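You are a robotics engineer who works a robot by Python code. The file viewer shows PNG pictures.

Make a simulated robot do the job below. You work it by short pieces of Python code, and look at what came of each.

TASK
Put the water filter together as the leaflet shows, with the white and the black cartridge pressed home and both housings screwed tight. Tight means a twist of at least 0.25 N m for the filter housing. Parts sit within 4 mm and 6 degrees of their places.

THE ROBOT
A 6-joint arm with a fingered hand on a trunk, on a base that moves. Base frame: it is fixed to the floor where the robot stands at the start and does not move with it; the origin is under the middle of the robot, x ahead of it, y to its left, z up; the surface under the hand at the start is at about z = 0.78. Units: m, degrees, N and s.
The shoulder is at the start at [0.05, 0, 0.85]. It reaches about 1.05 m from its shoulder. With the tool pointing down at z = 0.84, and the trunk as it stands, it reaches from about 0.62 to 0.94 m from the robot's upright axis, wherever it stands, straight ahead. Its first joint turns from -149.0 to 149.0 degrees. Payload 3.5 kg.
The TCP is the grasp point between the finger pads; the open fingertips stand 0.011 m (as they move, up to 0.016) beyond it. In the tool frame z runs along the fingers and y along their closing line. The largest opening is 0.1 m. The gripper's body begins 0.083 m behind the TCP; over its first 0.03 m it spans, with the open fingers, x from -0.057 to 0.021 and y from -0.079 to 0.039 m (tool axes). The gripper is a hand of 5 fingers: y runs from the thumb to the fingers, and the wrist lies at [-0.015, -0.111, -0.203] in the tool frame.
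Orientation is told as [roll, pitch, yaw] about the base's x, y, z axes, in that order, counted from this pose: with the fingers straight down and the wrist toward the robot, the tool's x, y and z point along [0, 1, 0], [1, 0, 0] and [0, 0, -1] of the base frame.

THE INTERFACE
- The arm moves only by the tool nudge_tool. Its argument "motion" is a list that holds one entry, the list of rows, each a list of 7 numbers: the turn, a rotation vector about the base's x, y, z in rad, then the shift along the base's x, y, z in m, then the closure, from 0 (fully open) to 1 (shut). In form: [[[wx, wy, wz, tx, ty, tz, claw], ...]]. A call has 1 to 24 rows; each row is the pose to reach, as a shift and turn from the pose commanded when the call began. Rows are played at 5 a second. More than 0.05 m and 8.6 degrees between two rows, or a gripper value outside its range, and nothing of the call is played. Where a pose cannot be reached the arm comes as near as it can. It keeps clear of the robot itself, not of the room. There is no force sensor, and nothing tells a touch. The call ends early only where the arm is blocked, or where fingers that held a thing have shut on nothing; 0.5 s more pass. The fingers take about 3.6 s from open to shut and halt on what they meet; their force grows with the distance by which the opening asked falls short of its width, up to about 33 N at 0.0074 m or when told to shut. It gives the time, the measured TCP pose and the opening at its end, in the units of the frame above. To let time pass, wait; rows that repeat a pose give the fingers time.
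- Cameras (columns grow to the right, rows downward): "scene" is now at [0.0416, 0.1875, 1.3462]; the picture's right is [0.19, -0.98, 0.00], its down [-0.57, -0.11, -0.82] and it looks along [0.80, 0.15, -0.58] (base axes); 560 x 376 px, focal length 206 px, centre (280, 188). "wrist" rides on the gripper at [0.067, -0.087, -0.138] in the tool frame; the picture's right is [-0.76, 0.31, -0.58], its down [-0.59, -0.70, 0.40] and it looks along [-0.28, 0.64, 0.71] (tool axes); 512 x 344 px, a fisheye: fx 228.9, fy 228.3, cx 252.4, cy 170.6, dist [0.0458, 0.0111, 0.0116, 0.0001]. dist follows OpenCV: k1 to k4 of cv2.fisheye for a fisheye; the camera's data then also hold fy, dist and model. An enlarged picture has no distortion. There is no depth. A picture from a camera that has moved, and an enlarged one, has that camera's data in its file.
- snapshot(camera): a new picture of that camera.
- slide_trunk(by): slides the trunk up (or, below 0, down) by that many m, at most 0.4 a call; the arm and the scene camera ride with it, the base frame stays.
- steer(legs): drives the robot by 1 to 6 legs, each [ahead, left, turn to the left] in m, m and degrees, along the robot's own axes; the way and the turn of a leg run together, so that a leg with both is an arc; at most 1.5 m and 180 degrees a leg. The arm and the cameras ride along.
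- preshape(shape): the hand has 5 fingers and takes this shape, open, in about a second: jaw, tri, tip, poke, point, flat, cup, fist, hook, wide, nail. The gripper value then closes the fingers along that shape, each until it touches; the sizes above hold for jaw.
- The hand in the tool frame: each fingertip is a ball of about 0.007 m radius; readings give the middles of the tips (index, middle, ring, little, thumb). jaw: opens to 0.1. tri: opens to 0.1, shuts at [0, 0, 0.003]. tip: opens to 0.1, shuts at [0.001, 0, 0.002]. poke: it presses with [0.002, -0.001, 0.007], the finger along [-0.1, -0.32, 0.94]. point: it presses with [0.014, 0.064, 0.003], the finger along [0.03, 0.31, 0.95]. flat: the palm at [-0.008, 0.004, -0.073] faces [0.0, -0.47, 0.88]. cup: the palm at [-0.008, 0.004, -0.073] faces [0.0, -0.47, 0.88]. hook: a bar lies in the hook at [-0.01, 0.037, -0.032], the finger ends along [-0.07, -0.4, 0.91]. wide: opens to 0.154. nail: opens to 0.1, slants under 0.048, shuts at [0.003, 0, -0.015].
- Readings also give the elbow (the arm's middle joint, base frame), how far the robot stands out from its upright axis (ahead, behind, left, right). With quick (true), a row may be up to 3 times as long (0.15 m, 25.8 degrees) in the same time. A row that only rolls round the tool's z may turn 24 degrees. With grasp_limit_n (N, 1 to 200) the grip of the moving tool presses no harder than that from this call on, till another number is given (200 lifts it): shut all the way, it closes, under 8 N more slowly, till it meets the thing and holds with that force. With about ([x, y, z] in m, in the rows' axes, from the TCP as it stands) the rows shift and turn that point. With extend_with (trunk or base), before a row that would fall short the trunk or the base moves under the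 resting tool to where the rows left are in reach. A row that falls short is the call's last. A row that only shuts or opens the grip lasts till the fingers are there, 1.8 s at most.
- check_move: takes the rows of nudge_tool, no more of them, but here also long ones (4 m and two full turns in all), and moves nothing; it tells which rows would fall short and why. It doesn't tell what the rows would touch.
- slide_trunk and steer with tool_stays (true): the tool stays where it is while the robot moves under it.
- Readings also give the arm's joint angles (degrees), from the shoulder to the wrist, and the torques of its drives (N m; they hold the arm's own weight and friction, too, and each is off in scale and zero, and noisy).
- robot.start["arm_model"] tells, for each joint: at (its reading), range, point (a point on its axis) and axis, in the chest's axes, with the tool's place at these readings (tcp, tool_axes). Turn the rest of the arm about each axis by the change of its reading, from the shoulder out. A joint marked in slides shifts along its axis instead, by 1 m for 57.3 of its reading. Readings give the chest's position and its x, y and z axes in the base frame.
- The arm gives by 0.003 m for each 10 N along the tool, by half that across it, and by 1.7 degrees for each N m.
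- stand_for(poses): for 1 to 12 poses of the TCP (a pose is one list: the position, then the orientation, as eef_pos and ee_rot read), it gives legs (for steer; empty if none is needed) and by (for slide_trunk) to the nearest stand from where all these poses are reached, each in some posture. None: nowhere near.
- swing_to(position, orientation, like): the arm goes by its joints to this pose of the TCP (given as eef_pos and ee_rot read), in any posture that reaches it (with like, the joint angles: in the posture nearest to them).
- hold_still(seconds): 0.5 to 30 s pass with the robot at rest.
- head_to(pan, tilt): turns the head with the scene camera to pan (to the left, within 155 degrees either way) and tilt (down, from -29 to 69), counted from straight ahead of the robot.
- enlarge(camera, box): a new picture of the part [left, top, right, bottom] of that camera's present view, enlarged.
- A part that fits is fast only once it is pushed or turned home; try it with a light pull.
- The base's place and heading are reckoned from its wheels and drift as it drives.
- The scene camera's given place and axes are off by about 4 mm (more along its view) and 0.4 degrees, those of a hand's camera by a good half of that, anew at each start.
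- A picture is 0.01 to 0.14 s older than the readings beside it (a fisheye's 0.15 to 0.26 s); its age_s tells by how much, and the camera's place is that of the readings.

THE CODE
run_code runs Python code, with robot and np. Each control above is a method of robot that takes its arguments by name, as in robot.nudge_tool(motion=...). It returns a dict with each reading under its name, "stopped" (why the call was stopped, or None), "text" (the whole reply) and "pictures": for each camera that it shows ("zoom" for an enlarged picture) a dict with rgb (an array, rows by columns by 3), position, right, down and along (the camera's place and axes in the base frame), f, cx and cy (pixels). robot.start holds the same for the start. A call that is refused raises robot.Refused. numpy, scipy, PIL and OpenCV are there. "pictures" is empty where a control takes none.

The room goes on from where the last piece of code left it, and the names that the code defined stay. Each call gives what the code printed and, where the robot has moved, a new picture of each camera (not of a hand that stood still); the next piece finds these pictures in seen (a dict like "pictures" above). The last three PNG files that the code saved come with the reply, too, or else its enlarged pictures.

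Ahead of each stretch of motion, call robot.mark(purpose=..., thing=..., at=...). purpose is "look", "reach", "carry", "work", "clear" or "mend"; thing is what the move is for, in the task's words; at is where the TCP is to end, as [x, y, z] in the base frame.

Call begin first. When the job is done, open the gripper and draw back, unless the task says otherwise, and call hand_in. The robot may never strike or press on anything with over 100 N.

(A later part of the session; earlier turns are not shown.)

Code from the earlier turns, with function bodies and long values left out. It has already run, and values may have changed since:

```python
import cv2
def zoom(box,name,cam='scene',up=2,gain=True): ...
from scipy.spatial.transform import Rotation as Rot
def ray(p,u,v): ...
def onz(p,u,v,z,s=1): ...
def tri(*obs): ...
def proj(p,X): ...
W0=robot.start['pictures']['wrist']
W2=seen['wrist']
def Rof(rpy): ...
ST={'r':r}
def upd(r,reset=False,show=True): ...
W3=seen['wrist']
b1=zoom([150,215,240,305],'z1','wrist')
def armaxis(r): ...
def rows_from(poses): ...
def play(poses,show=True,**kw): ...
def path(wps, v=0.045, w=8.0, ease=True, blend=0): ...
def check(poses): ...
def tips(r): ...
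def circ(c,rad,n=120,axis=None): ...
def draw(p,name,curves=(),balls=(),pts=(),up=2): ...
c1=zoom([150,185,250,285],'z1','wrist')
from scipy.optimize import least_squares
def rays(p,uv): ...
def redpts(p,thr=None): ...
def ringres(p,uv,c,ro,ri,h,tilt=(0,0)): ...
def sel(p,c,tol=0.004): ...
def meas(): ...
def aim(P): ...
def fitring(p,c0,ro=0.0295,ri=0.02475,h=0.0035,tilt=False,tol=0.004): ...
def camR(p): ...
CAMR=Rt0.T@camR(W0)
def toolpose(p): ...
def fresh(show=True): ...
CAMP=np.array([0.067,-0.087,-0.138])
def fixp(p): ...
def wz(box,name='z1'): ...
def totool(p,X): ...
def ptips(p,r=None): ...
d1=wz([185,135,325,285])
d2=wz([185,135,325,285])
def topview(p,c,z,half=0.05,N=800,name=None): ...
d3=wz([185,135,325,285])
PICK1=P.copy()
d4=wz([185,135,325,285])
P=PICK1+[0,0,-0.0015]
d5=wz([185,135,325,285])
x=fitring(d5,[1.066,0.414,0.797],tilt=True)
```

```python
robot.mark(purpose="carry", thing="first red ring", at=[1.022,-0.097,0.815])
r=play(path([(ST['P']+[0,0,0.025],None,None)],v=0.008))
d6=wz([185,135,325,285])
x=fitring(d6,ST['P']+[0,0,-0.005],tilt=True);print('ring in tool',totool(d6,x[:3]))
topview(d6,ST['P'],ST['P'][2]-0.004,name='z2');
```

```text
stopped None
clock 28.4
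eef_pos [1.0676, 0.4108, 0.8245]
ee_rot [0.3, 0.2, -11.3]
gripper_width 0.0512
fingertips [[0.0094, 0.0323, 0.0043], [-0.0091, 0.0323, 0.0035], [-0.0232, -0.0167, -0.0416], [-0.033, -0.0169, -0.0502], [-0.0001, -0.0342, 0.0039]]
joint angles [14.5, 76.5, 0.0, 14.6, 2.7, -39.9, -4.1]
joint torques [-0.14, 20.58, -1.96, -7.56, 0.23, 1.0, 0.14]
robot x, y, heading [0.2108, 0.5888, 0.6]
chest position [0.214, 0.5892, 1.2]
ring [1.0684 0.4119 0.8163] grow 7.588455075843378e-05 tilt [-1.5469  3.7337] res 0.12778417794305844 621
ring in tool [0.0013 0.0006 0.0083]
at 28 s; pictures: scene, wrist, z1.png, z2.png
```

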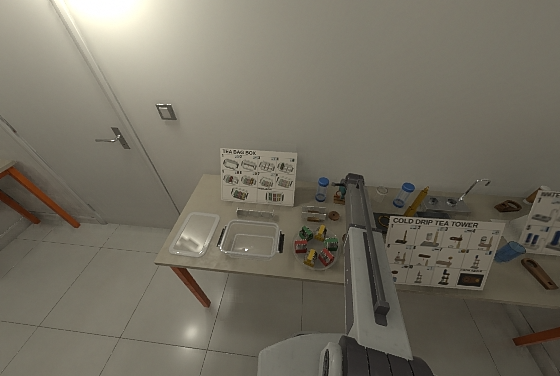

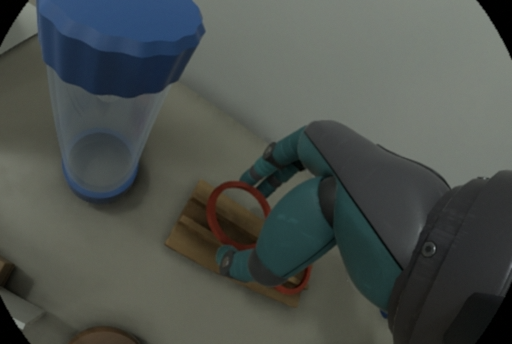

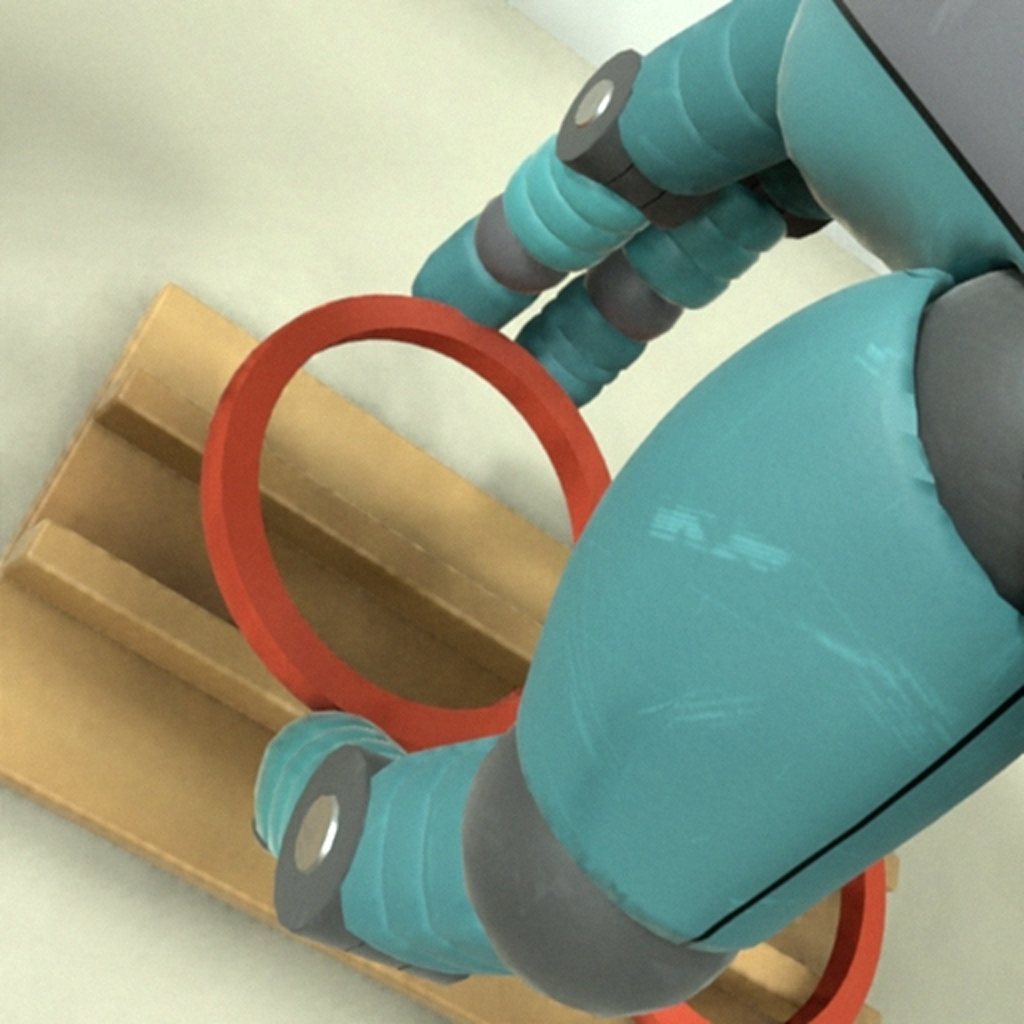

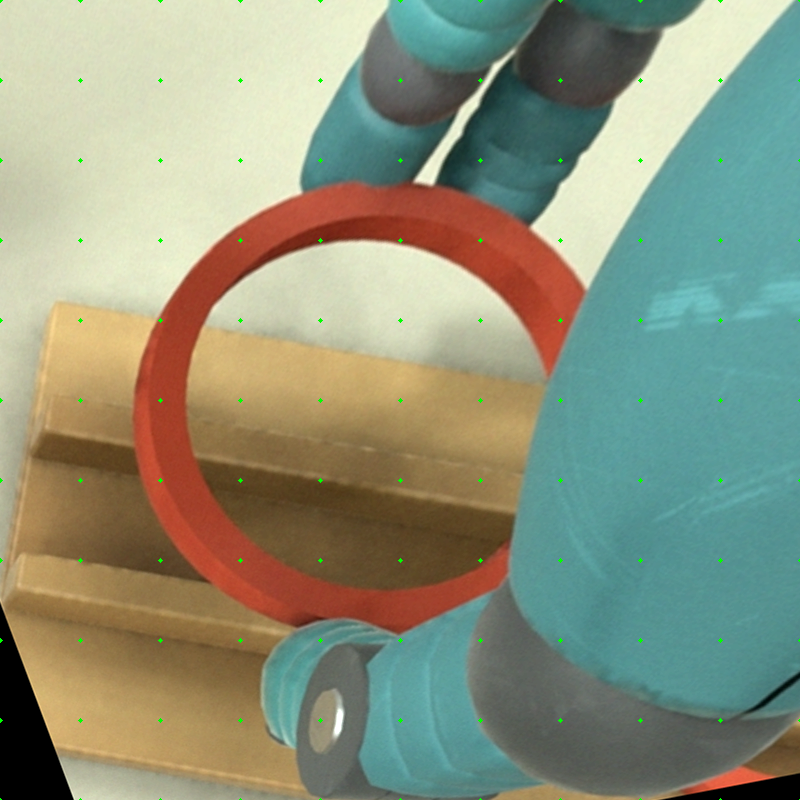

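```python
def drive(x,y,h,**kw):
    x0,y0,h0=ST['r']['robot x, y, heading'];th=np.radians(h-h0);a=np.radians(h0)
    d=np.array([[np.cos(a),np.sin(a)],[-np.sin(a),np.cos(a)]])@np.array([x-x0,y-y0])
    if abs(th)>1e-4:
        V=np.array([[np.sin(th),-(1-np.cos(th))],[1-np.cos(th),np.sin(th)]])/th;d=np.linalg.solve(V,d)
    print('leg',d,h-h0)
    r=robot.steer(legs=[[float(d[0]),float(d[1]),float(h-h0)]],**kw)
    x1,y1,h1=r['robot x, y, heading']
    if not kw.get('tool_stays'):
        Q=Rof([0,0,h1-h0]);ST['P']=Q.apply(ST['P']-[x0,y0,0])+[x1,y1,0];ST['R']=Q*ST['R']
    upd(r);print('cmd',ST['P'],ST['R'].as_euler('xyz',degrees=True));return r
r=play(path([([1.062,0.405,1.01],None,None)],v=0.035),show=False);print(r['gripper_width'])
r=drive(0.175,-0.28,24.5)
f1=wz([150,135,325,310])
```

```text
0.0508
leg [-0.2254 -0.8464] 23.9
stopped None
clock 36.0
eef_pos [1.0264, -0.1067, 1.0094]
ee_rot [0.3, 0.3, 12.3]
gripper_width 0.0511
fingertips [[0.0092, 0.0319, 0.0038], [-0.0091, 0.0327, 0.0032], [-0.0225, -0.0169, -0.0429], [-0.033, -0.0169, -0.0502], [-0.0001, -0.0342, 0.0039]]
joint angles [15.2, 91.1, 0.0, 13.2, 2.6, -54.4, -4.1]
joint torques [0.02, 20.43, -1.65, -0.78, 0.23, 0.95, 0.11]
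robot x, y, heading [0.1766, -0.2756, 24.0]
chest position [0.1741, -0.2727, 1.2003]
cmd [ 1.0308 -0.1062  1.01  ] [ 0.   0.  12.1]
at 36 s; pictures: scene, wrist, z1.png
```

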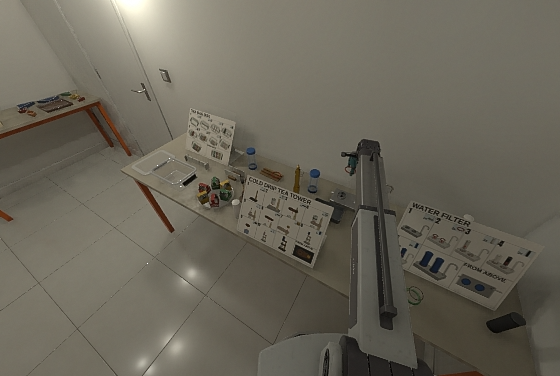

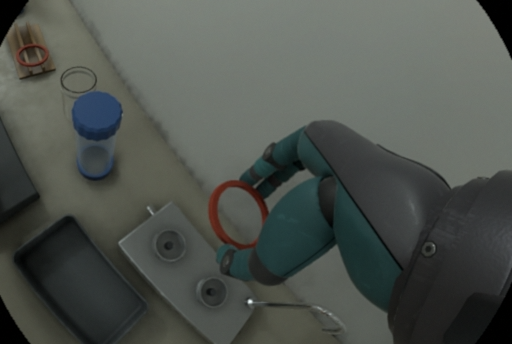

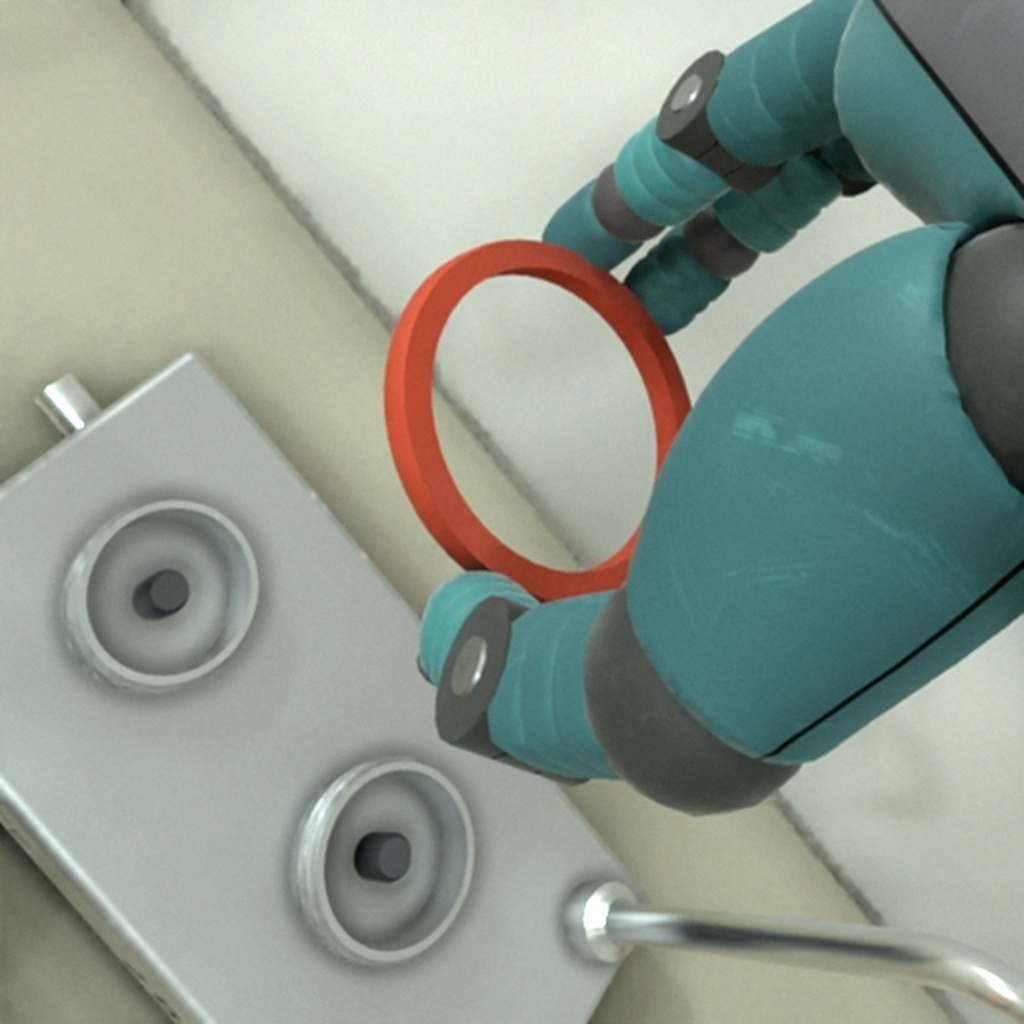

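```python
from scipy.ndimage import map_coordinates,gaussian_filter
f2=wz([125,200,255,330],'z1')
f3=zoom([280,160,350,215],'z2')
print(onz(f1,168,591,0.82,2),onz(f1,394,856,0.82,2))
topview(f2,[1.02,-0.145],0.8202,half=0.1,N=1000,name='z3');
```

```text
[ 1.0258 -0.1003  0.82  ] [ 1.0152 -0.1955  0.82  ]
at 36 s; pictures: z1.png, z2.png, z3.png
```

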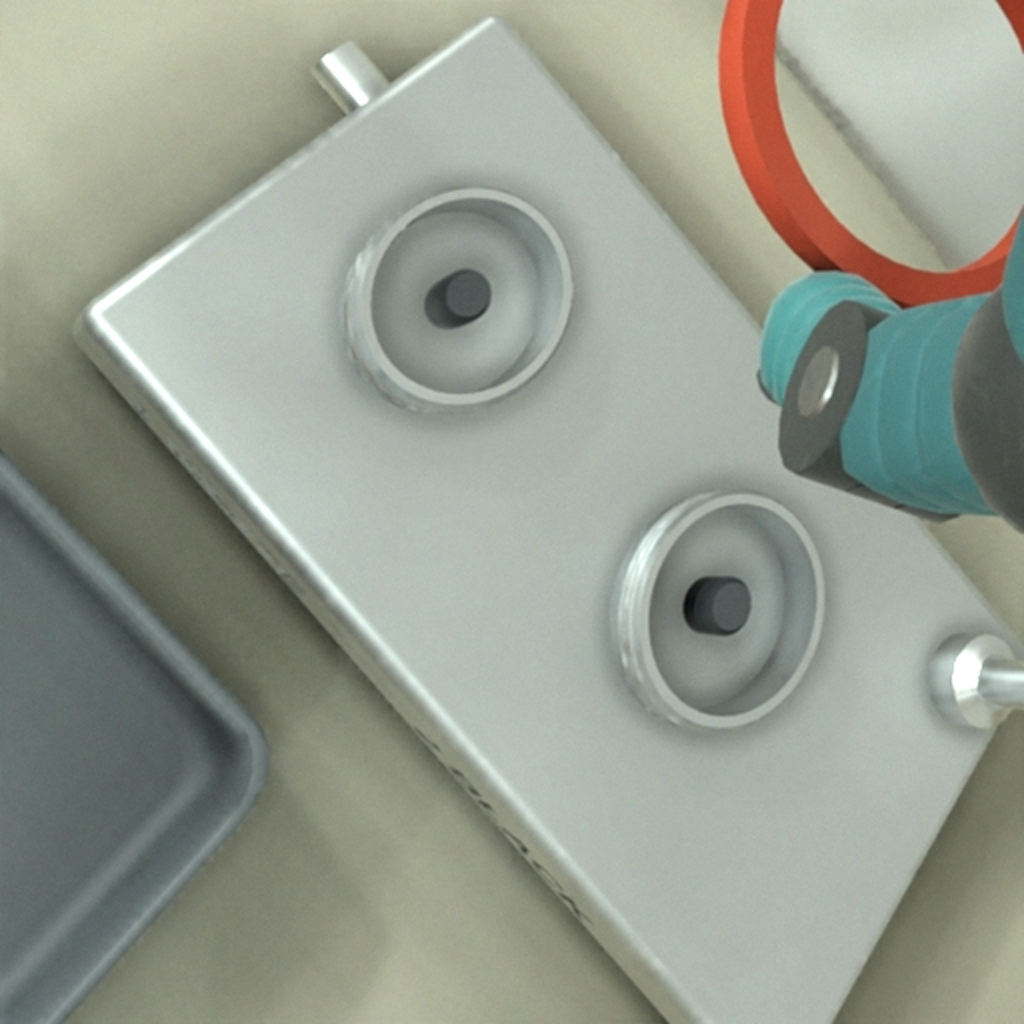

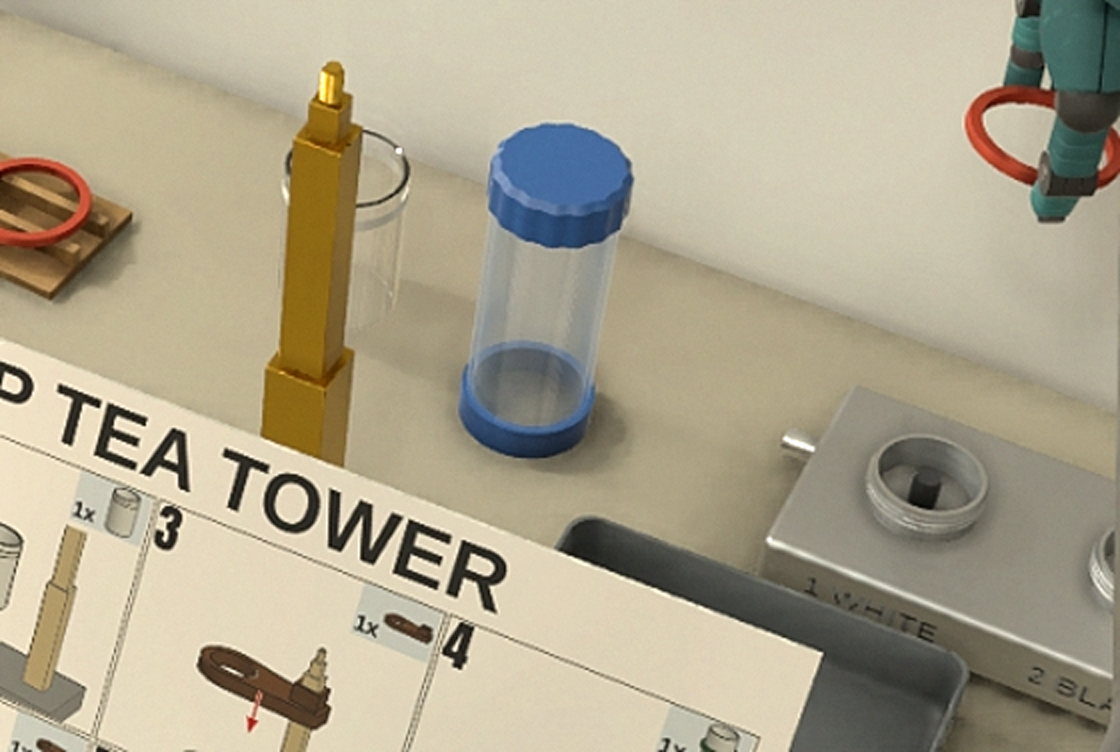

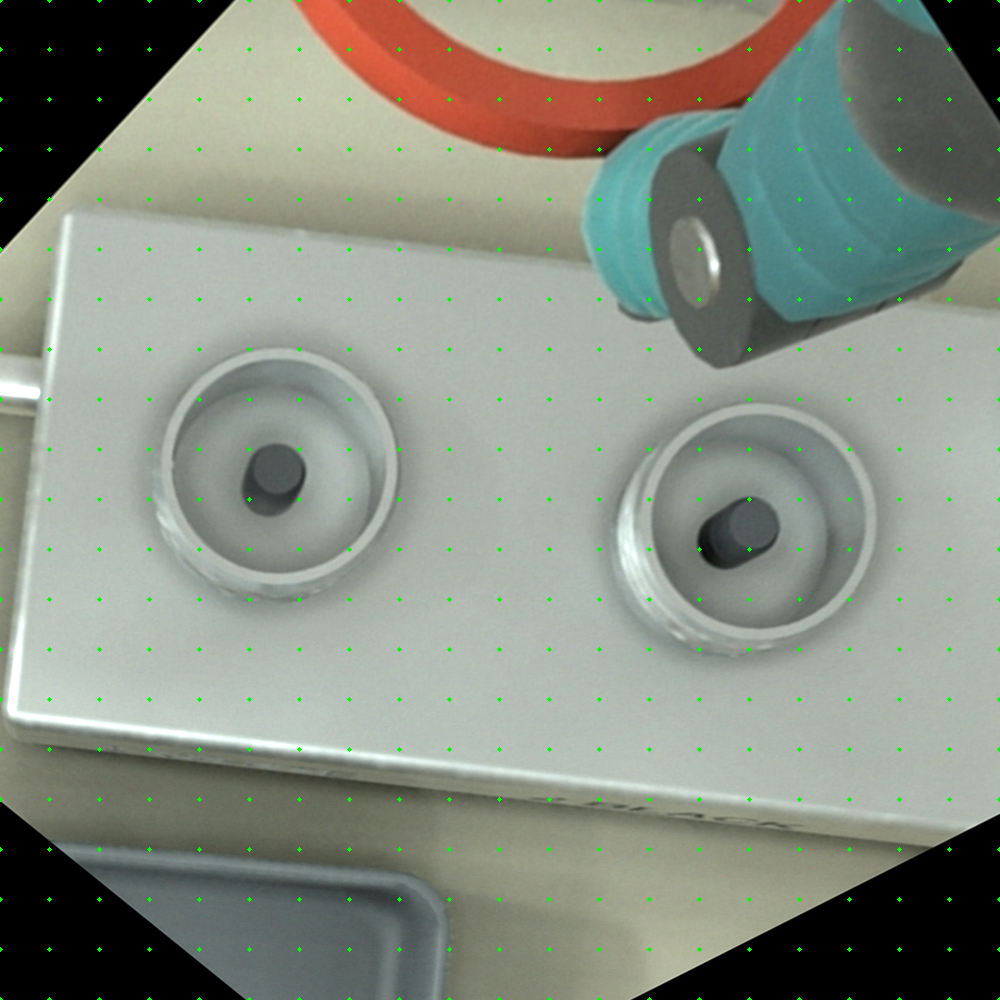

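```python
def edgepts(p,c,rad,pol,band=0.002,n=180,chan=None,arc=None,minstr=0.25):
    g=gaussian_filter(p['rgb'].astype(float).mean(2) if chan is None else chan(p['rgb'].astype(float)),0.7)
    rs=np.linspace(rad-band,rad+band,81);out=[];stg=[]
    ts=np.linspace(0,2*np.pi,n,endpoint=False) if arc is None else np.radians(np.linspace(*arc,n))
    for t in ts:
        X=np.array(c)+np.outer(rs,[np.cos(t),np.sin(t),0]);q=proj(p,X)
        if (q<1).any() or (q[:,0]>g.shape[1]-1).any() or (q[:,1]>g.shape[0]-1).any(): continue
        v=map_coordinates(g,[q[:,1]-0.5,q[:,0]-0.5],order=3);d=np.gradient(v);d=abs(d) if pol==0 else d*pol
        i=np.argmax(d)
        if 1<i<79: out.append(q[i]);stg.append(d[i])
    out=np.array(out);stg=np.array(stg);return out[stg>minstr*np.median(stg)]
def circres(p,uv,c,rad):
    d=rays(p,uv);o=p['position']-np.array(c);return np.linalg.norm(o[:2]-d[:,:2]*(o[2]/d[:,2])[:,None],axis=1)-rad
def fitcirc(p,c,rad,pol,bands=(0.003,0.0012),**kw):
    c=np.array(c,float)
    for b in bands:
        uv=edgepts(p,c,rad,pol,b,**kw)
        x0=[c[0],c[1],rad]
        for fs in (0.5,0.12):
            s=least_squares(lambda x:1000*circres(p,uv,[x[0],x[1],c[2]],x[2]),x0,loss='cauchy',f_scale=fs,x_scale=0.001);x0=s.x
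        c[:2]=s.x[:2];rad=s.x[2]
    print('circle',c,'r %.5f res %.3f n %d'%(rad,np.median(abs(s.fun)),len(uv)));return c,rad,uv
k1=fitcirc(f2,[1.0268,-0.1008,0.8202],0.0213,1)
k2=fitcirc(f2,[1.0157,-0.1966,0.8202],0.0213,1)
print('leaf TR',onz(f3,823,654,1.038,2),'hB',onz(f3,561,161,0.92,2))
r=play(path([([1.0275,-0.1015,0.838],None,None)],v=0.03))
g1=wz([185,150,305,280],'z1')
k1b=fitcirc(g1,[1.0268,-0.1008,0.8202],0.0213,1)
draw(g1,'z1',curves=[circ(k1b[0],k1b[1])])
```

```text
circle [ 1.0268 -0.1008  0.8202] r 0.02148 res 0.025 n 166
circle [ 1.0157 -0.1968  0.8202] r 0.02148 res 0.026 n 180
leaf TR [ 0.7139 -0.088   1.038 ] hB [1.0368 0.0767 0.92  ]
stopped None
clock 37.9
eef_pos [1.0252, -0.1015, 0.8386]
ee_rot [0.3, 0.2, 12.3]
gripper_width 0.0502
fingertips [[0.009, 0.0307, 0.0045], [-0.0097, 0.0324, 0.0038], [-0.0225, -0.0169, -0.0429], [-0.033, -0.0169, -0.0502], [-0.0001, -0.0342, 0.0039]]
joint angles [14.8, 77.4, 0.0, 14.1, 3.0, -40.7, -4.5]
joint torques [0.04, 20.13, -1.96, -7.37, 0.24, 1.03, 0.13]
robot x, y, heading [0.1766, -0.2756, 24.0]
chest position [0.1741, -0.2726, 1.2003]
circle [ 1.0268 -0.1009  0.8202] r 0.02322 res 0.147 n 130
at 38 s; pictures: scene, wrist, z1.png
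```

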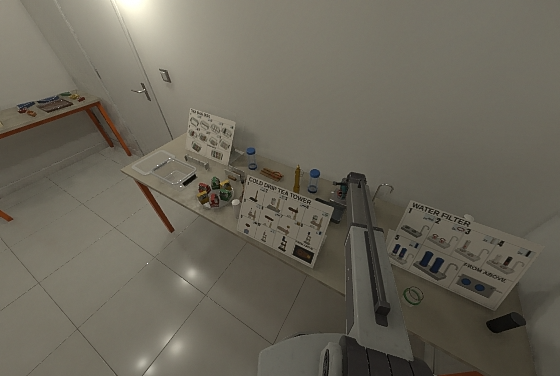

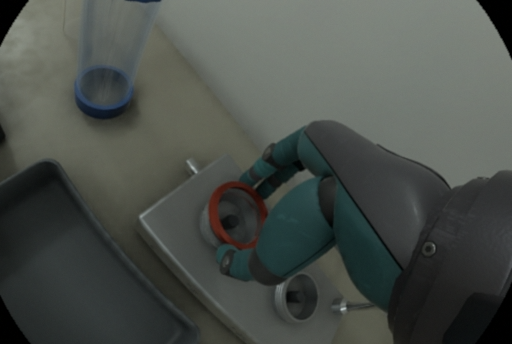

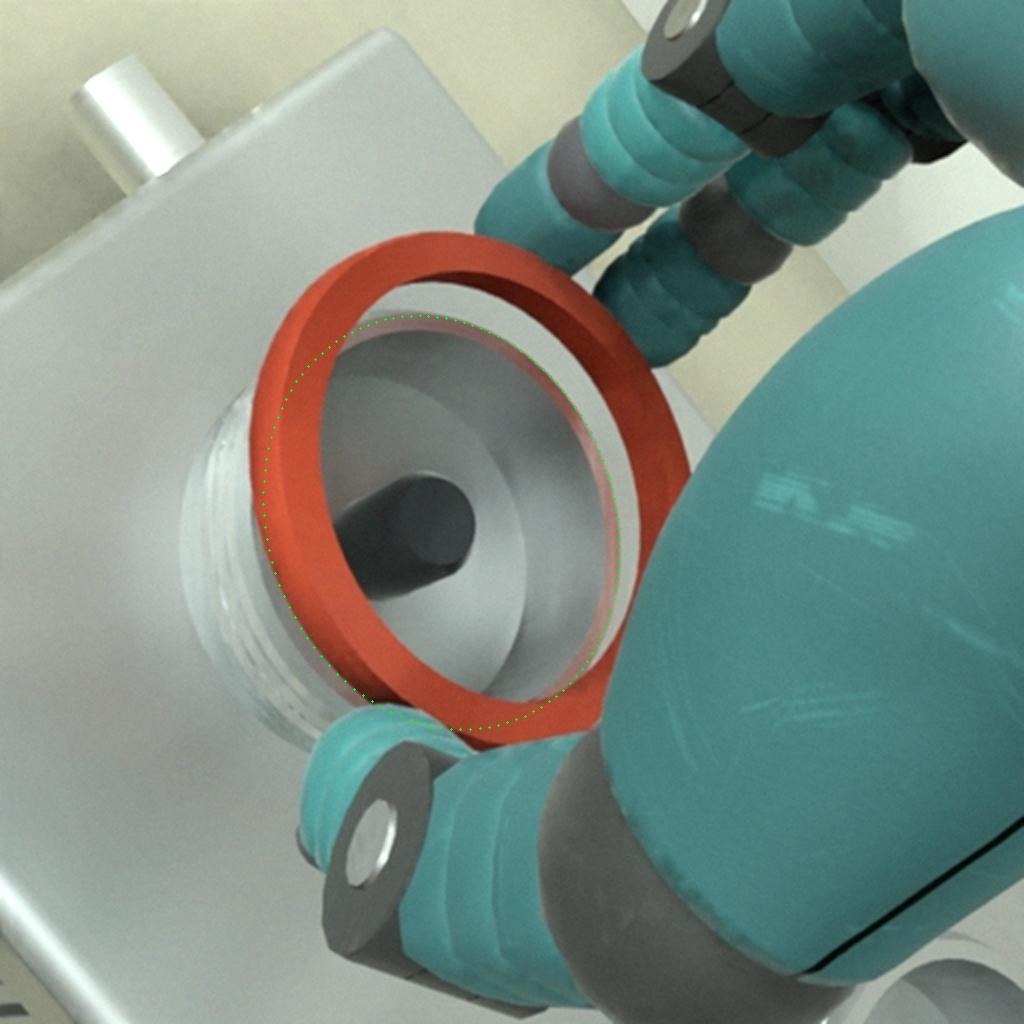

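```python
g2=wz([255,255,340,340],'z1')
k2b=fitcirc(g2,[1.0157,-0.1968,0.8202],0.0213,1)
draw(g2,'z1',curves=[circ(k2b[0],k2b[1])])
s=least_squares(lambda x:1000*np.r_[circres(g2,k2b[2],x[:3],x[3]),circres(f2,k2[2],[x[4],x[5],x[2]],x[3])],[*k2b[0],0.0215,*k2[0][:2]],loss='cauchy',f_scale=0.1,x_scale=0.001);print(s.x*1000)
g3=zoom([318,172,374,210],'z2')
topview(g1,ST['P'],ST['P'][2]-0.005,name='z3');
x=fitring(g1,ST['P']+[0,0,-0.005],tilt=True);print('ring in tool',totool(g1,x[:3]))
```

```text
circle [ 1.0148 -0.198   0.8202] r 0.02181 res 0.039 n 180
[1012.3707 -193.8693  824.6673   21.1863 1014.5528 -194.9011]
ring [ 1.0334 -0.1015  0.8257] grow 0.0005035580955413378 tilt [-1.3519 -6.0887] res 0.40639159028691907 661
ring in tool [-0.0013  0.0058  0.0122]
at 38 s; pictures: z1.png, z2.png, z3.png
```

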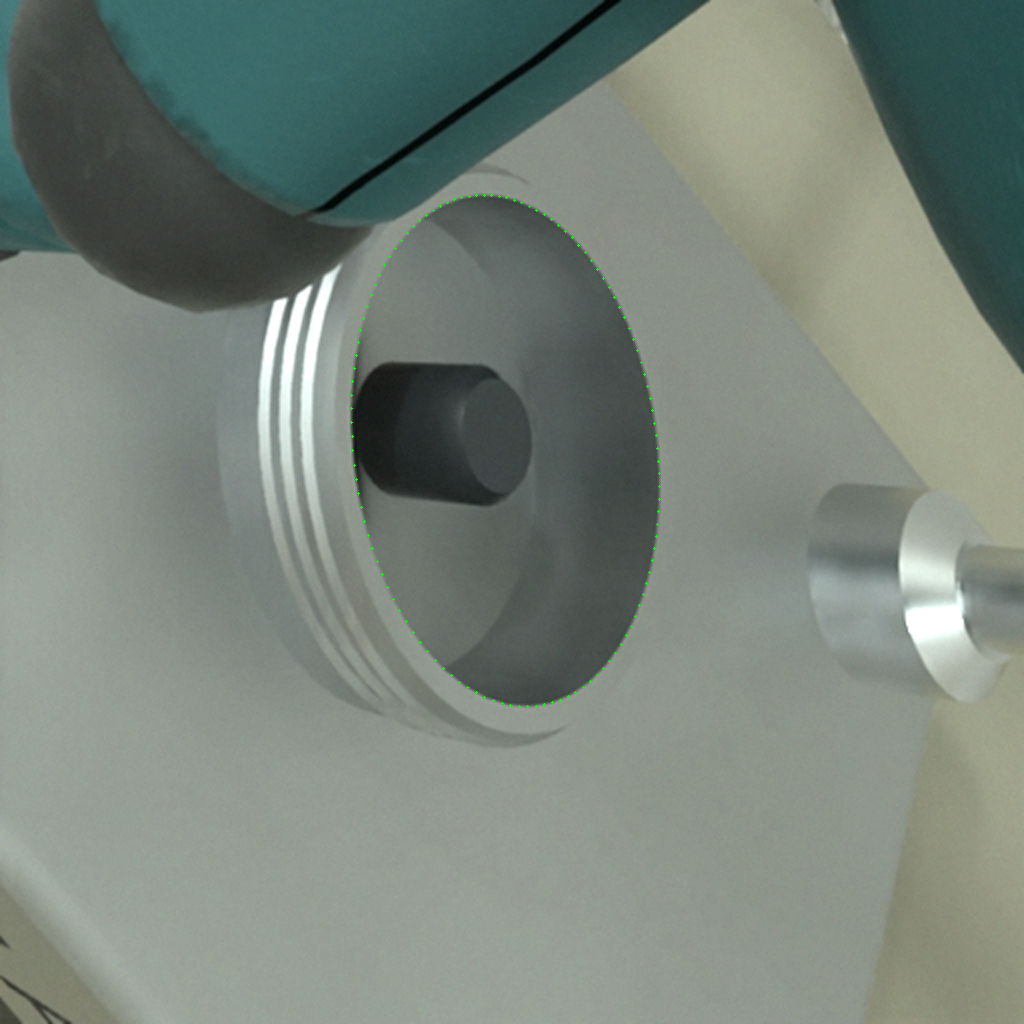

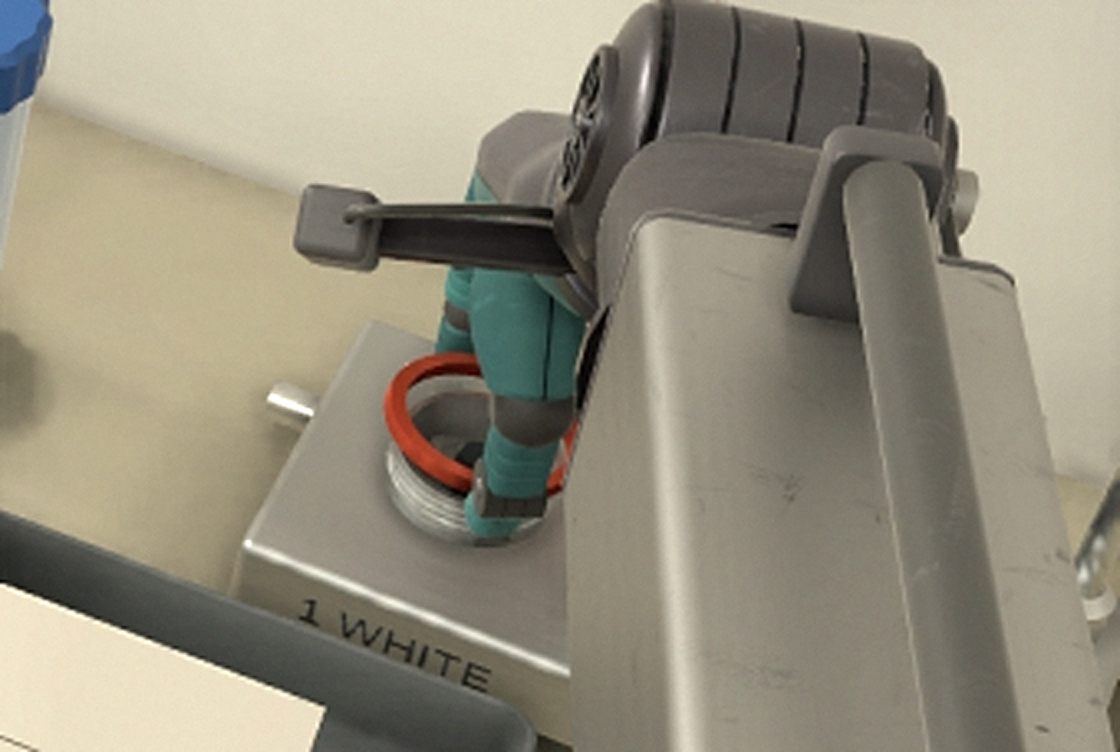

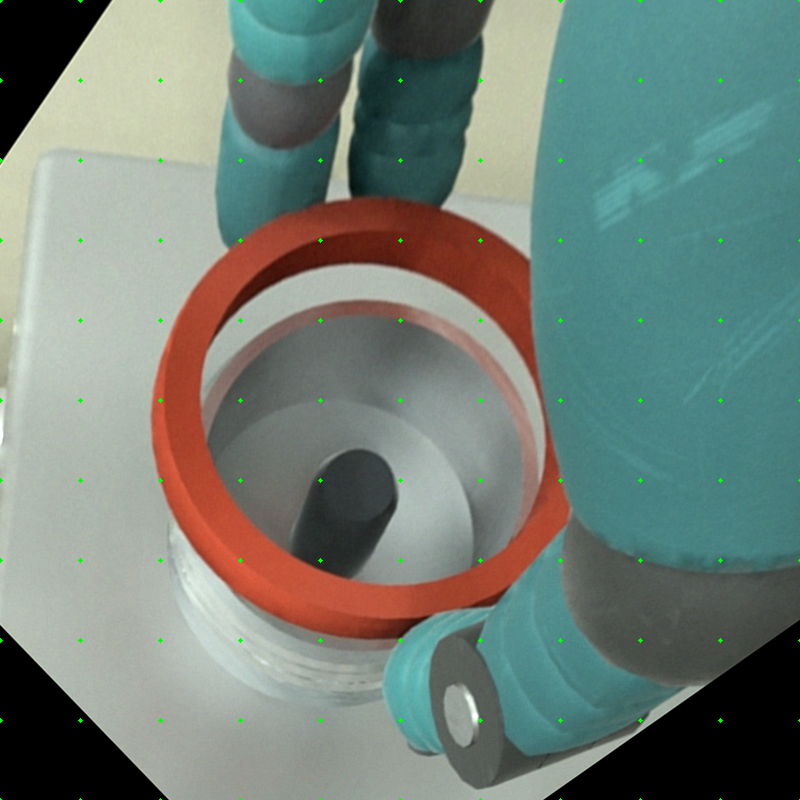

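```python
def adj(p,dr,dp=(0,0,0),dw=(0,0,0)):
    q=dict(p);M=Rot.from_rotvec(dw).as_matrix()@camR(p)@Rot.from_rotvec(dr).as_matrix()
    q['right'],q['down'],q['along']=M[:,0],M[:,1],M[:,2];q['position']=p['position']+np.array(dp);return q
def withP(p,P):
    q=dict(p);Rt=Rot.from_matrix(camR(p)@CAMR.T).as_matrix();q['position']=np.array(P)+Rt@CAMP;return q
k1i=fitcirc(g1,[1.0268,-0.1008,0.8202],0.0216,1,bands=(0.001,0.0007),arc=(-120,45),chan=lambda a:a[...,0])
draw(g1,'z1',pts=k1i[2])
vb=withP(b1,[0.9559,0.6049,1.4056]);vc=withP(c1,[1.067,0.411,0.89]);vd=d1
ub=sel(b1,[1.068,0.412,0.799]);uc=sel(c1,[1.066,0.412,0.799]);ud=sel(d1,[1.0678,0.412,0.797],0.001)
def F(x):
    dr=x[:3];ring=x[3:6];ro,ri,h=x[6:9];s1=x[9:11];s2=x[11:13];zs,rs=x[13:15];dp=x[15:30].reshape(5,3);dw=x[30:45].reshape(5,3);gr=x[45:47]
    V=[adj(p,dr,dp[i],dw[i]) for i,p in enumerate([vb,vc,vd,f2,g1])];G2=adj(g2,dr,dp[4],dw[4])
    rb=lambda e,sc,n:np.sign(e)*np.sqrt(np.log1p((e/sc)**2))*np.sqrt(n/len(e))
    return np.concatenate([rb(ringres(V[0],ub,ring,ro+gr[0],ri-gr[0],h),0.0004,25),rb(ringres(V[1],uc,ring,ro,ri,h),0.00012,25),rb(ringres(V[2],ud,ring,ro+gr[1],ri-gr[1],h),0.00014,25),
      rb(circres(V[3],k1[2],[*s1,zs],rs),0.00006,20),rb(circres(V[3],k2[2],[*s2,zs],rs),0.00006,20),rb(circres(V[4],k1i[2],[*s1,zs],rs),0.00008,10),rb(circres(G2,k2b[2],[*s2,zs],rs),0.00005,20),
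      dp.ravel()/0.0007,dw.ravel()/np.radians(0.08),dr/np.radians(0.3)])
x0=np.r_[0,0,0,1.068,0.411,0.797,0.0295,0.0247,0.0035,1.026,-0.1,1.015,-0.196,0.822,0.0213,np.zeros(32)]
s=least_squares(F,x0,x_scale=0.001);x=s.x;sd=np.sqrt(np.diag(np.linalg.inv(s.jac.T@s.jac)))
print('dr',np.degrees(x[:3]),np.degrees(sd[:3]));print('ring',x[3:9]*1000,sd[3:9]*1000);print('sock',x[9:15]*1000,sd[9:15]*1000,np.linalg.norm(x[9:11]-x[11:13]));print(x[15:30].reshape(5,3)*1000,np.degrees(x[30:45].reshape(5,3)))
for p in [W0,W2,W3,c1,d1,d2,d3,d5,d6,f2,g1]: print(toolpose(p)[1].as_euler('xyz',degrees=True), (p['rawpos']-p['position'])*1000 if 'rawpos' in p else '')
```

```text
circle [ 1.0261 -0.1007  0.8202] r 0.02175 res 0.059 n 179
dr [-0.1347 -0.1857 -0.0474] [0.1375 0.123  0.1975]
ring [1067.9335  412.0955  796.7164   29.3592   24.6479    3.5795] [0.7937 0.8063 1.2085 0.161  0.1386 0.2215]
sock [1023.3258  -99.6302 1012.4701 -194.3001  824.0992   21.1782] [0.8435 0.7233 0.9585 1.0651 1.5264 0.1279] 0.09529029588863934
[[ 0.2991 -0.3696  0.1457]
 [-0.9782  0.78   -0.0091]
 [ 0.6803 -0.4092 -0.1366]
 [-0.6238  0.3517 -0.0236]
 [ 0.6297 -0.3576  0.0304]] [[-0.0693 -0.0576  0.0008]
 [ 0.0278  0.0326 -0.0052]
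 [-0.0027 -0.0155  0.0059]
 [ 0.0269  0.0449  0.012 ]
 [ 0.0141  0.0162 -0.0116]]
[-0.  0.  0.] 
[-0.0196  0.0424 -0.0078] 
[ 0.0441 -0.032   0.4843] 
[  0.2069   0.3105 -11.384 ] 
[  0.2769   0.3594 -11.2799] [-1.6079 -0.2981 -0.5653]
[  0.1692   0.3221 -11.2156] [ 0.6228 -1.5908 -0.9841]
[  0.2761   0.2839 -11.3496] [-1.0286 -2.223  -1.0507]
[  0.3346   0.245  -11.3131] [ 0.0435 -2.1574 -0.1597]
[  0.2622   0.3869 -11.2774] [ 0.8236  0.3831 -0.9895]
[ 0.176   0.2788 12.1351] [-3.0957 -0.0098 -0.9269]
[ 0.2031  0.2834 12.2137] [-2.1678 -0.2441  0.6346]
at 38 s; pictures: z1.png
```

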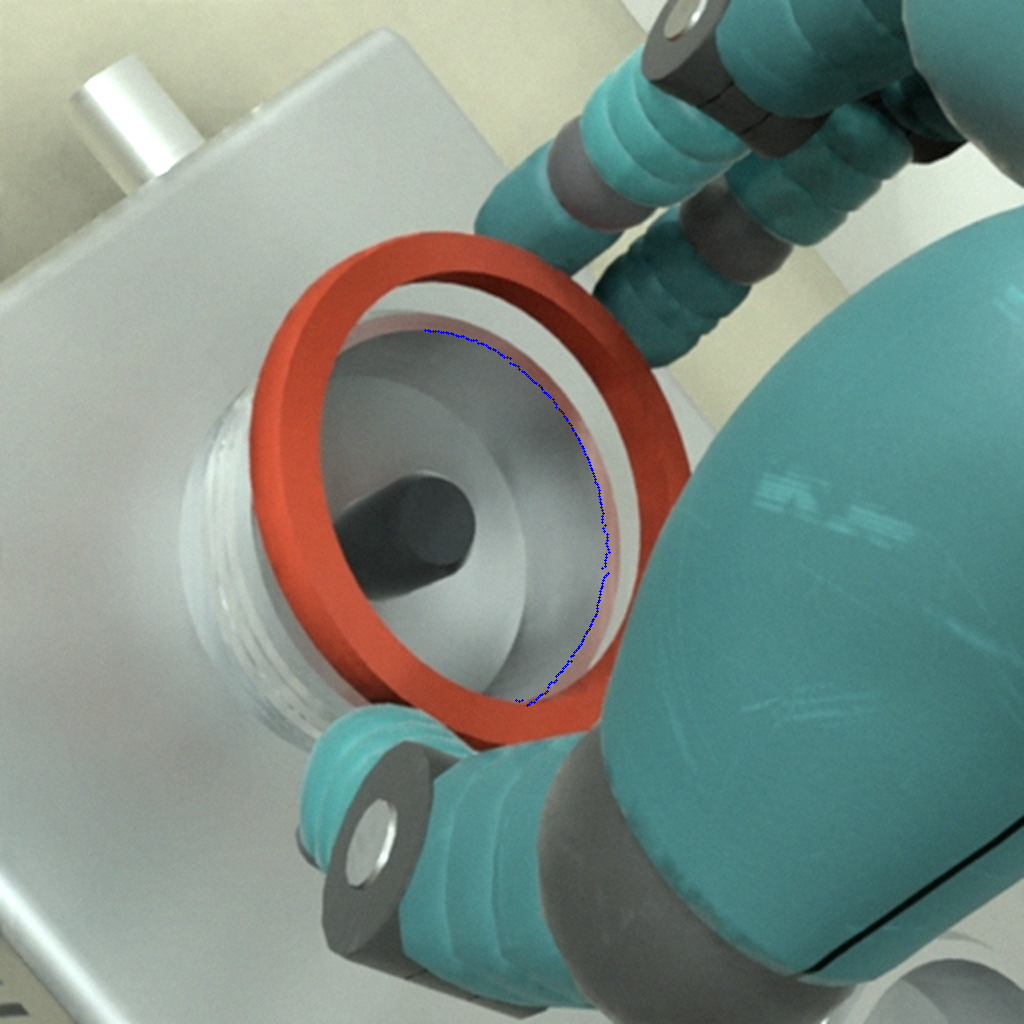

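```python
DR=x[:3].copy();RS=0.02118;RO,RI,RH=0.02945,0.02455,0.0036
def fixp(p):
    q=dict(p);Rt=Rot.from_matrix(camR(p)@CAMR.T).as_matrix();q['position']=ST['P']+Rt@CAMP;q['Rt']=Rt;q['P']=ST['P'].copy();q['rawpos']=p['position'];q['rawR']=camR(p);return adj(q,DR)
def ovalres(p,uv,c,e,sad,roll,pitch=0):
    # in the tool frame (z down); c = centre at the contacts' height
    d=rays(p,uv)@p['Rt'];o=totool(p,p['position'])-np.array(c);out=[]
    for zz in (-RH/2,RH/2):
        z=np.full(len(d),zz)
        for _ in range(3):
            q=o[:2]+d[:,:2]*((z-o[2])/d[:,2])[:,None];th=np.arctan2(q[:,1],q[:,0])
            z=zz+sad*np.cos(th)**2+roll*np.cos(th)+pitch*np.sin(th)
        out.append(np.linalg.norm(q,axis=1)-e*np.cos(2*th))
    eo=np.minimum(*out)-RO;ei=np.maximum(*out)-RI
    return np.where(abs(eo)<abs(ei),eo,ei)
def fitoval(p,z0=0.0042,thr=0.42):
    uv=redpts(p,thr);uv=uv[abs(ovalres(p,uv,[0.002,-0.001,z0],0.002,0,0))<0.004];x0=[0.002,-0.001,z0,0.002,0,0]
    for fs in (1,0.3,0.15):
        s=least_squares(lambda x:1000*np.r_[ovalres(p,uv,x[:3],*x[3:6]),np.full(20,(x[2]-z0)*0.1),np.full(20,x[5]*0.05)],x0,loss='cauchy',f_scale=fs,x_scale=0.001);x0=s.x
    w=p['P']+p['Rt']@s.x[:3];print('oval tool',s.x*1000,'res',np.median(abs(s.fun)),'world',w);return w
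def fitknown(p,uv,c,rad):
    s=least_squares(lambda x:1000*circres(p,uv,x,rad),c,loss='cauchy',f_scale=0.1,x_scale=0.001);print('known-size circle',s.x,np.median(abs(s.fun)));return s.x
G1=adj(g1,DR);G2=adj(g2,DR)
fitoval(adj(f1,DR));w=fitoval(G1)
q2=fitknown(G2,k2b[2],k2b[0],RS);q1=fitknown(G1,k1i[2],k1i[0],RS)
sock1=np.array([1.0228,-0.0993,0.824])
P=ST['P']+sock1-w;P[2]=0.8315;print(P)
r=play([(P+[0,0,0.003],ST['R'],ST['g']),(P,ST['R'],ST['g'])])
g4=wz([195,165,290,265],'z1');fitoval(g4)
g5=zoom([318,172,374,210],'z2')
```

```text
oval tool [ 3.2915 -3.7638  4.1269 -2.0354 -2.9459  0.2484] res 0.26945844403997166 world [ 1.0264 -0.1038  1.0059]
oval tool [-1.499   1.3059  4.2377  4.5359  8.8807 -4.4518] res 0.8250678943223961 world [ 1.0291 -0.1027  0.8338]
known-size circle [ 1.0119 -0.1939  0.8242] 0.020547126314954256
known-size circle [ 1.0228 -0.0993  0.8241] 0.0600549824746506
[ 1.0212 -0.0981  0.8315]
stopped None
clock 38.6
eef_pos [1.0188, -0.0983, 0.8313]
ee_rot [0.3, 0.2, 12.3]
gripper_width 0.0507
fingertips [[0.009, 0.0307, 0.0045], [-0.0097, 0.0324, 0.0038], [-0.0225, -0.0169, -0.0429], [-0.033, -0.0169, -0.0502], [-0.0001, -0.0342, 0.0039]]
joint angles [14.4, 76.8, 0.0, 13.9, 2.6, -40.1, -4.0]
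joint torques [-0.84, 18.98, -1.7, -8.15, 0.13, 0.73, 0.16]
robot x, y, heading [0.1766, -0.2756, 24.0]
chest position [0.1741, -0.2726, 1.2003]
oval tool [-1.3531  1.4266  4.1528  5.2055  7.4002 -1.4847] res 0.6468042793870282 world [ 1.0229 -0.0991  0.8273]
at 39 s; pictures: scene, wrist, z1.png, z2.png
```

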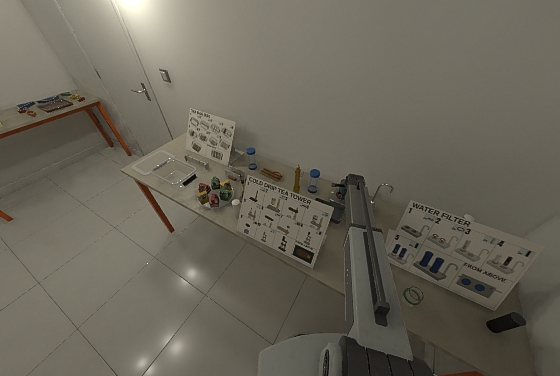

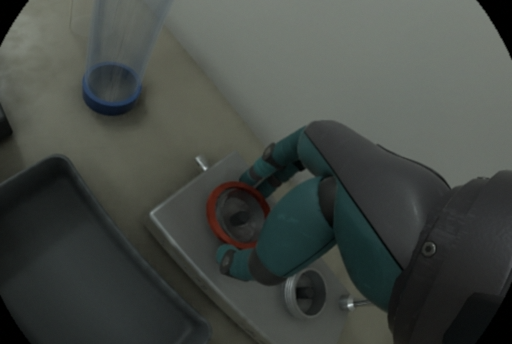

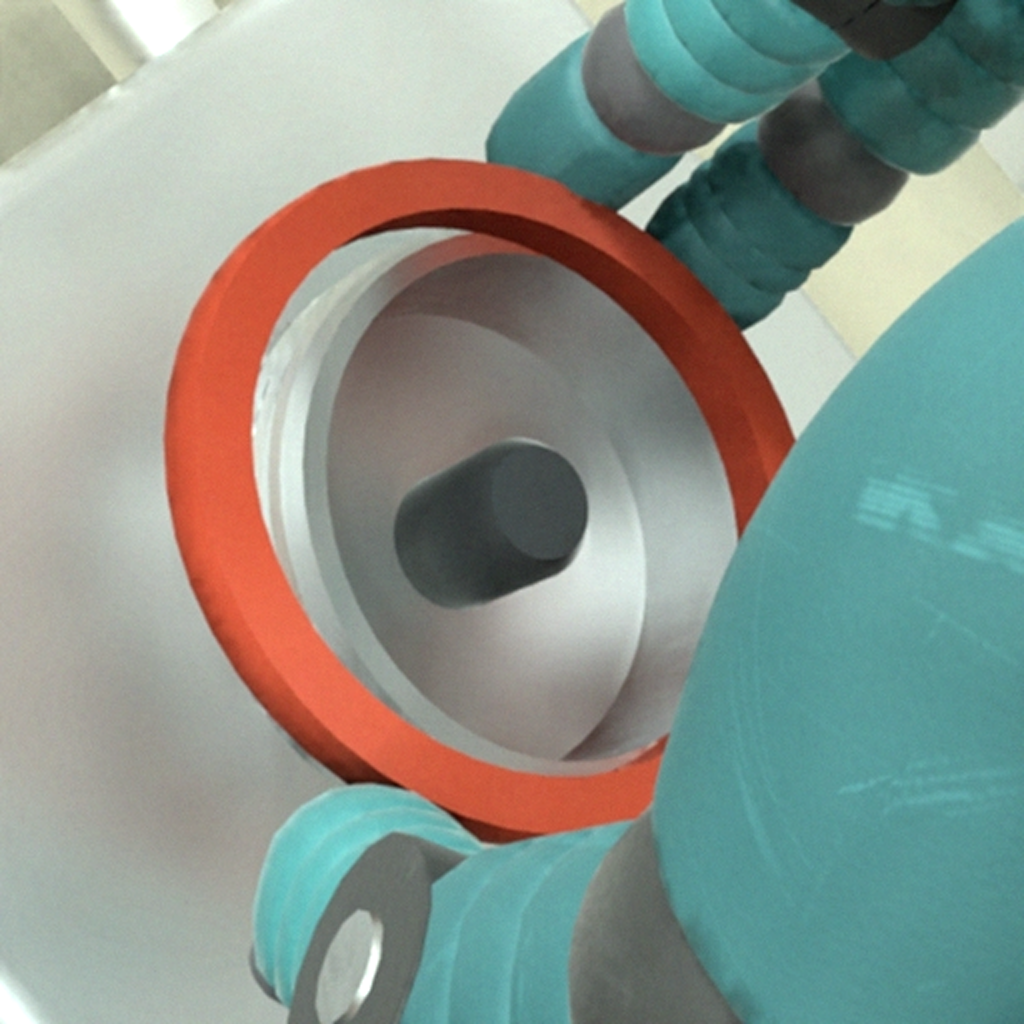

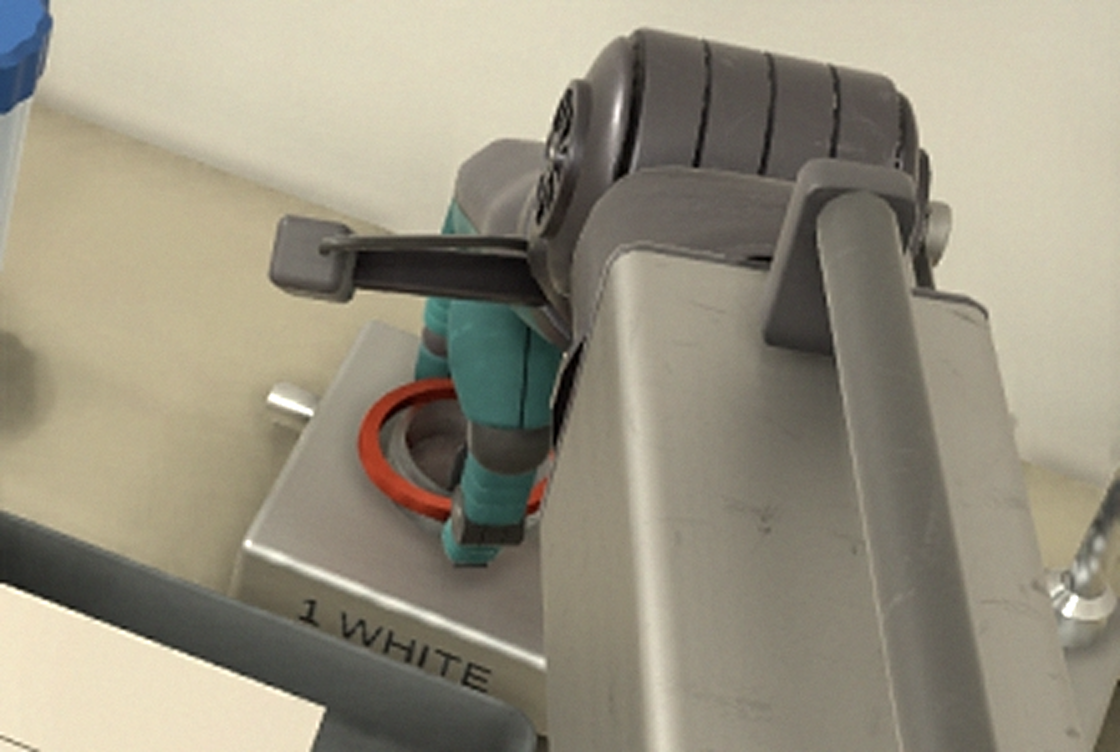

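```python
def redpts(p,thr=None):
    a=cv2.resize(p['rgb'],None,fx=2,fy=2,interpolation=cv2.INTER_LINEAR).astype(float);a=cv2.GaussianBlur(a,(0,0),1.0)
    m=(a[...,0]-1.25*a[...,1])/(a[...,0]+4)
    mask=(m>(thr or 0.28)).astype(np.uint8)
    cs,_=cv2.findContours(mask,cv2.RETR_LIST,cv2.CHAIN_APPROX_NONE)
    q=np.concatenate([c[:,0,:] for c in cs if len(c)>100])[::3]
    teal=cv2.dilate(((a[...,1]-a[...,0])/(a[...,1]+4)>0.25).astype(np.uint8),np.ones((13,13),np.uint8))
    q=q[(teal[q[:,1],q[:,0]]==0)|(q[:,1]<0.34*a.shape[0])]
    return (q+0.5)/2
fitoval(adj(f1,DR),thr=0.28);fitoval(G1,thr=0.28);w=fitoval(g4,thr=0.28)
kk=fitcirc(g4,sock1,RS,1,bands=(0.0015,0.0007),arc=(0,200),chan=lambda a:a[...,0])
q1=fitknown(g4,kk[2],sock1,RS);print('socket in tool',totool(g4,q1)*1000)
g6=wz([260,250,345,335],'z2');k=fitcirc(g6,q2,RS,1);fitknown(g6,k[2],q2,RS)
draw(g4,'z1',pts=np.r_[redpts(g4),kk[2]])
topview(g4,q1,0.8245,name='z3');
```

```text
oval tool [ 0.6214 -2.2585  5.3668  2.0424 -4.3415  1.0732] res 0.1450024328044676 world [ 1.0284 -0.1061  1.0046]
oval tool [-0.1255 -3.1493  4.2168  2.6159 -3.406   1.0362] res 0.21067568720932808 world [ 1.0244 -0.1023  0.8338]
oval tool [-0.3608  2.8914 13.8555  0.9984  0.5294  1.2275] res 0.09675315660154227 world [ 1.0241 -0.0978  0.8176]
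circle [ 1.022  -0.0992  0.824 ] r 0.02099 res 0.014 n 151
known-size circle [ 1.0229 -0.0997  0.8227] 0.013985157306561219
socket in tool [-1.9102  1.3766  8.8249]
circle [ 1.0111 -0.1928  0.8242] r 0.02095 res 0.024 n 180
known-size circle [ 1.012  -0.1943  0.8226] 0.02369620124209257
at 39 s; pictures: z2.png, z1.png, z3.png
```

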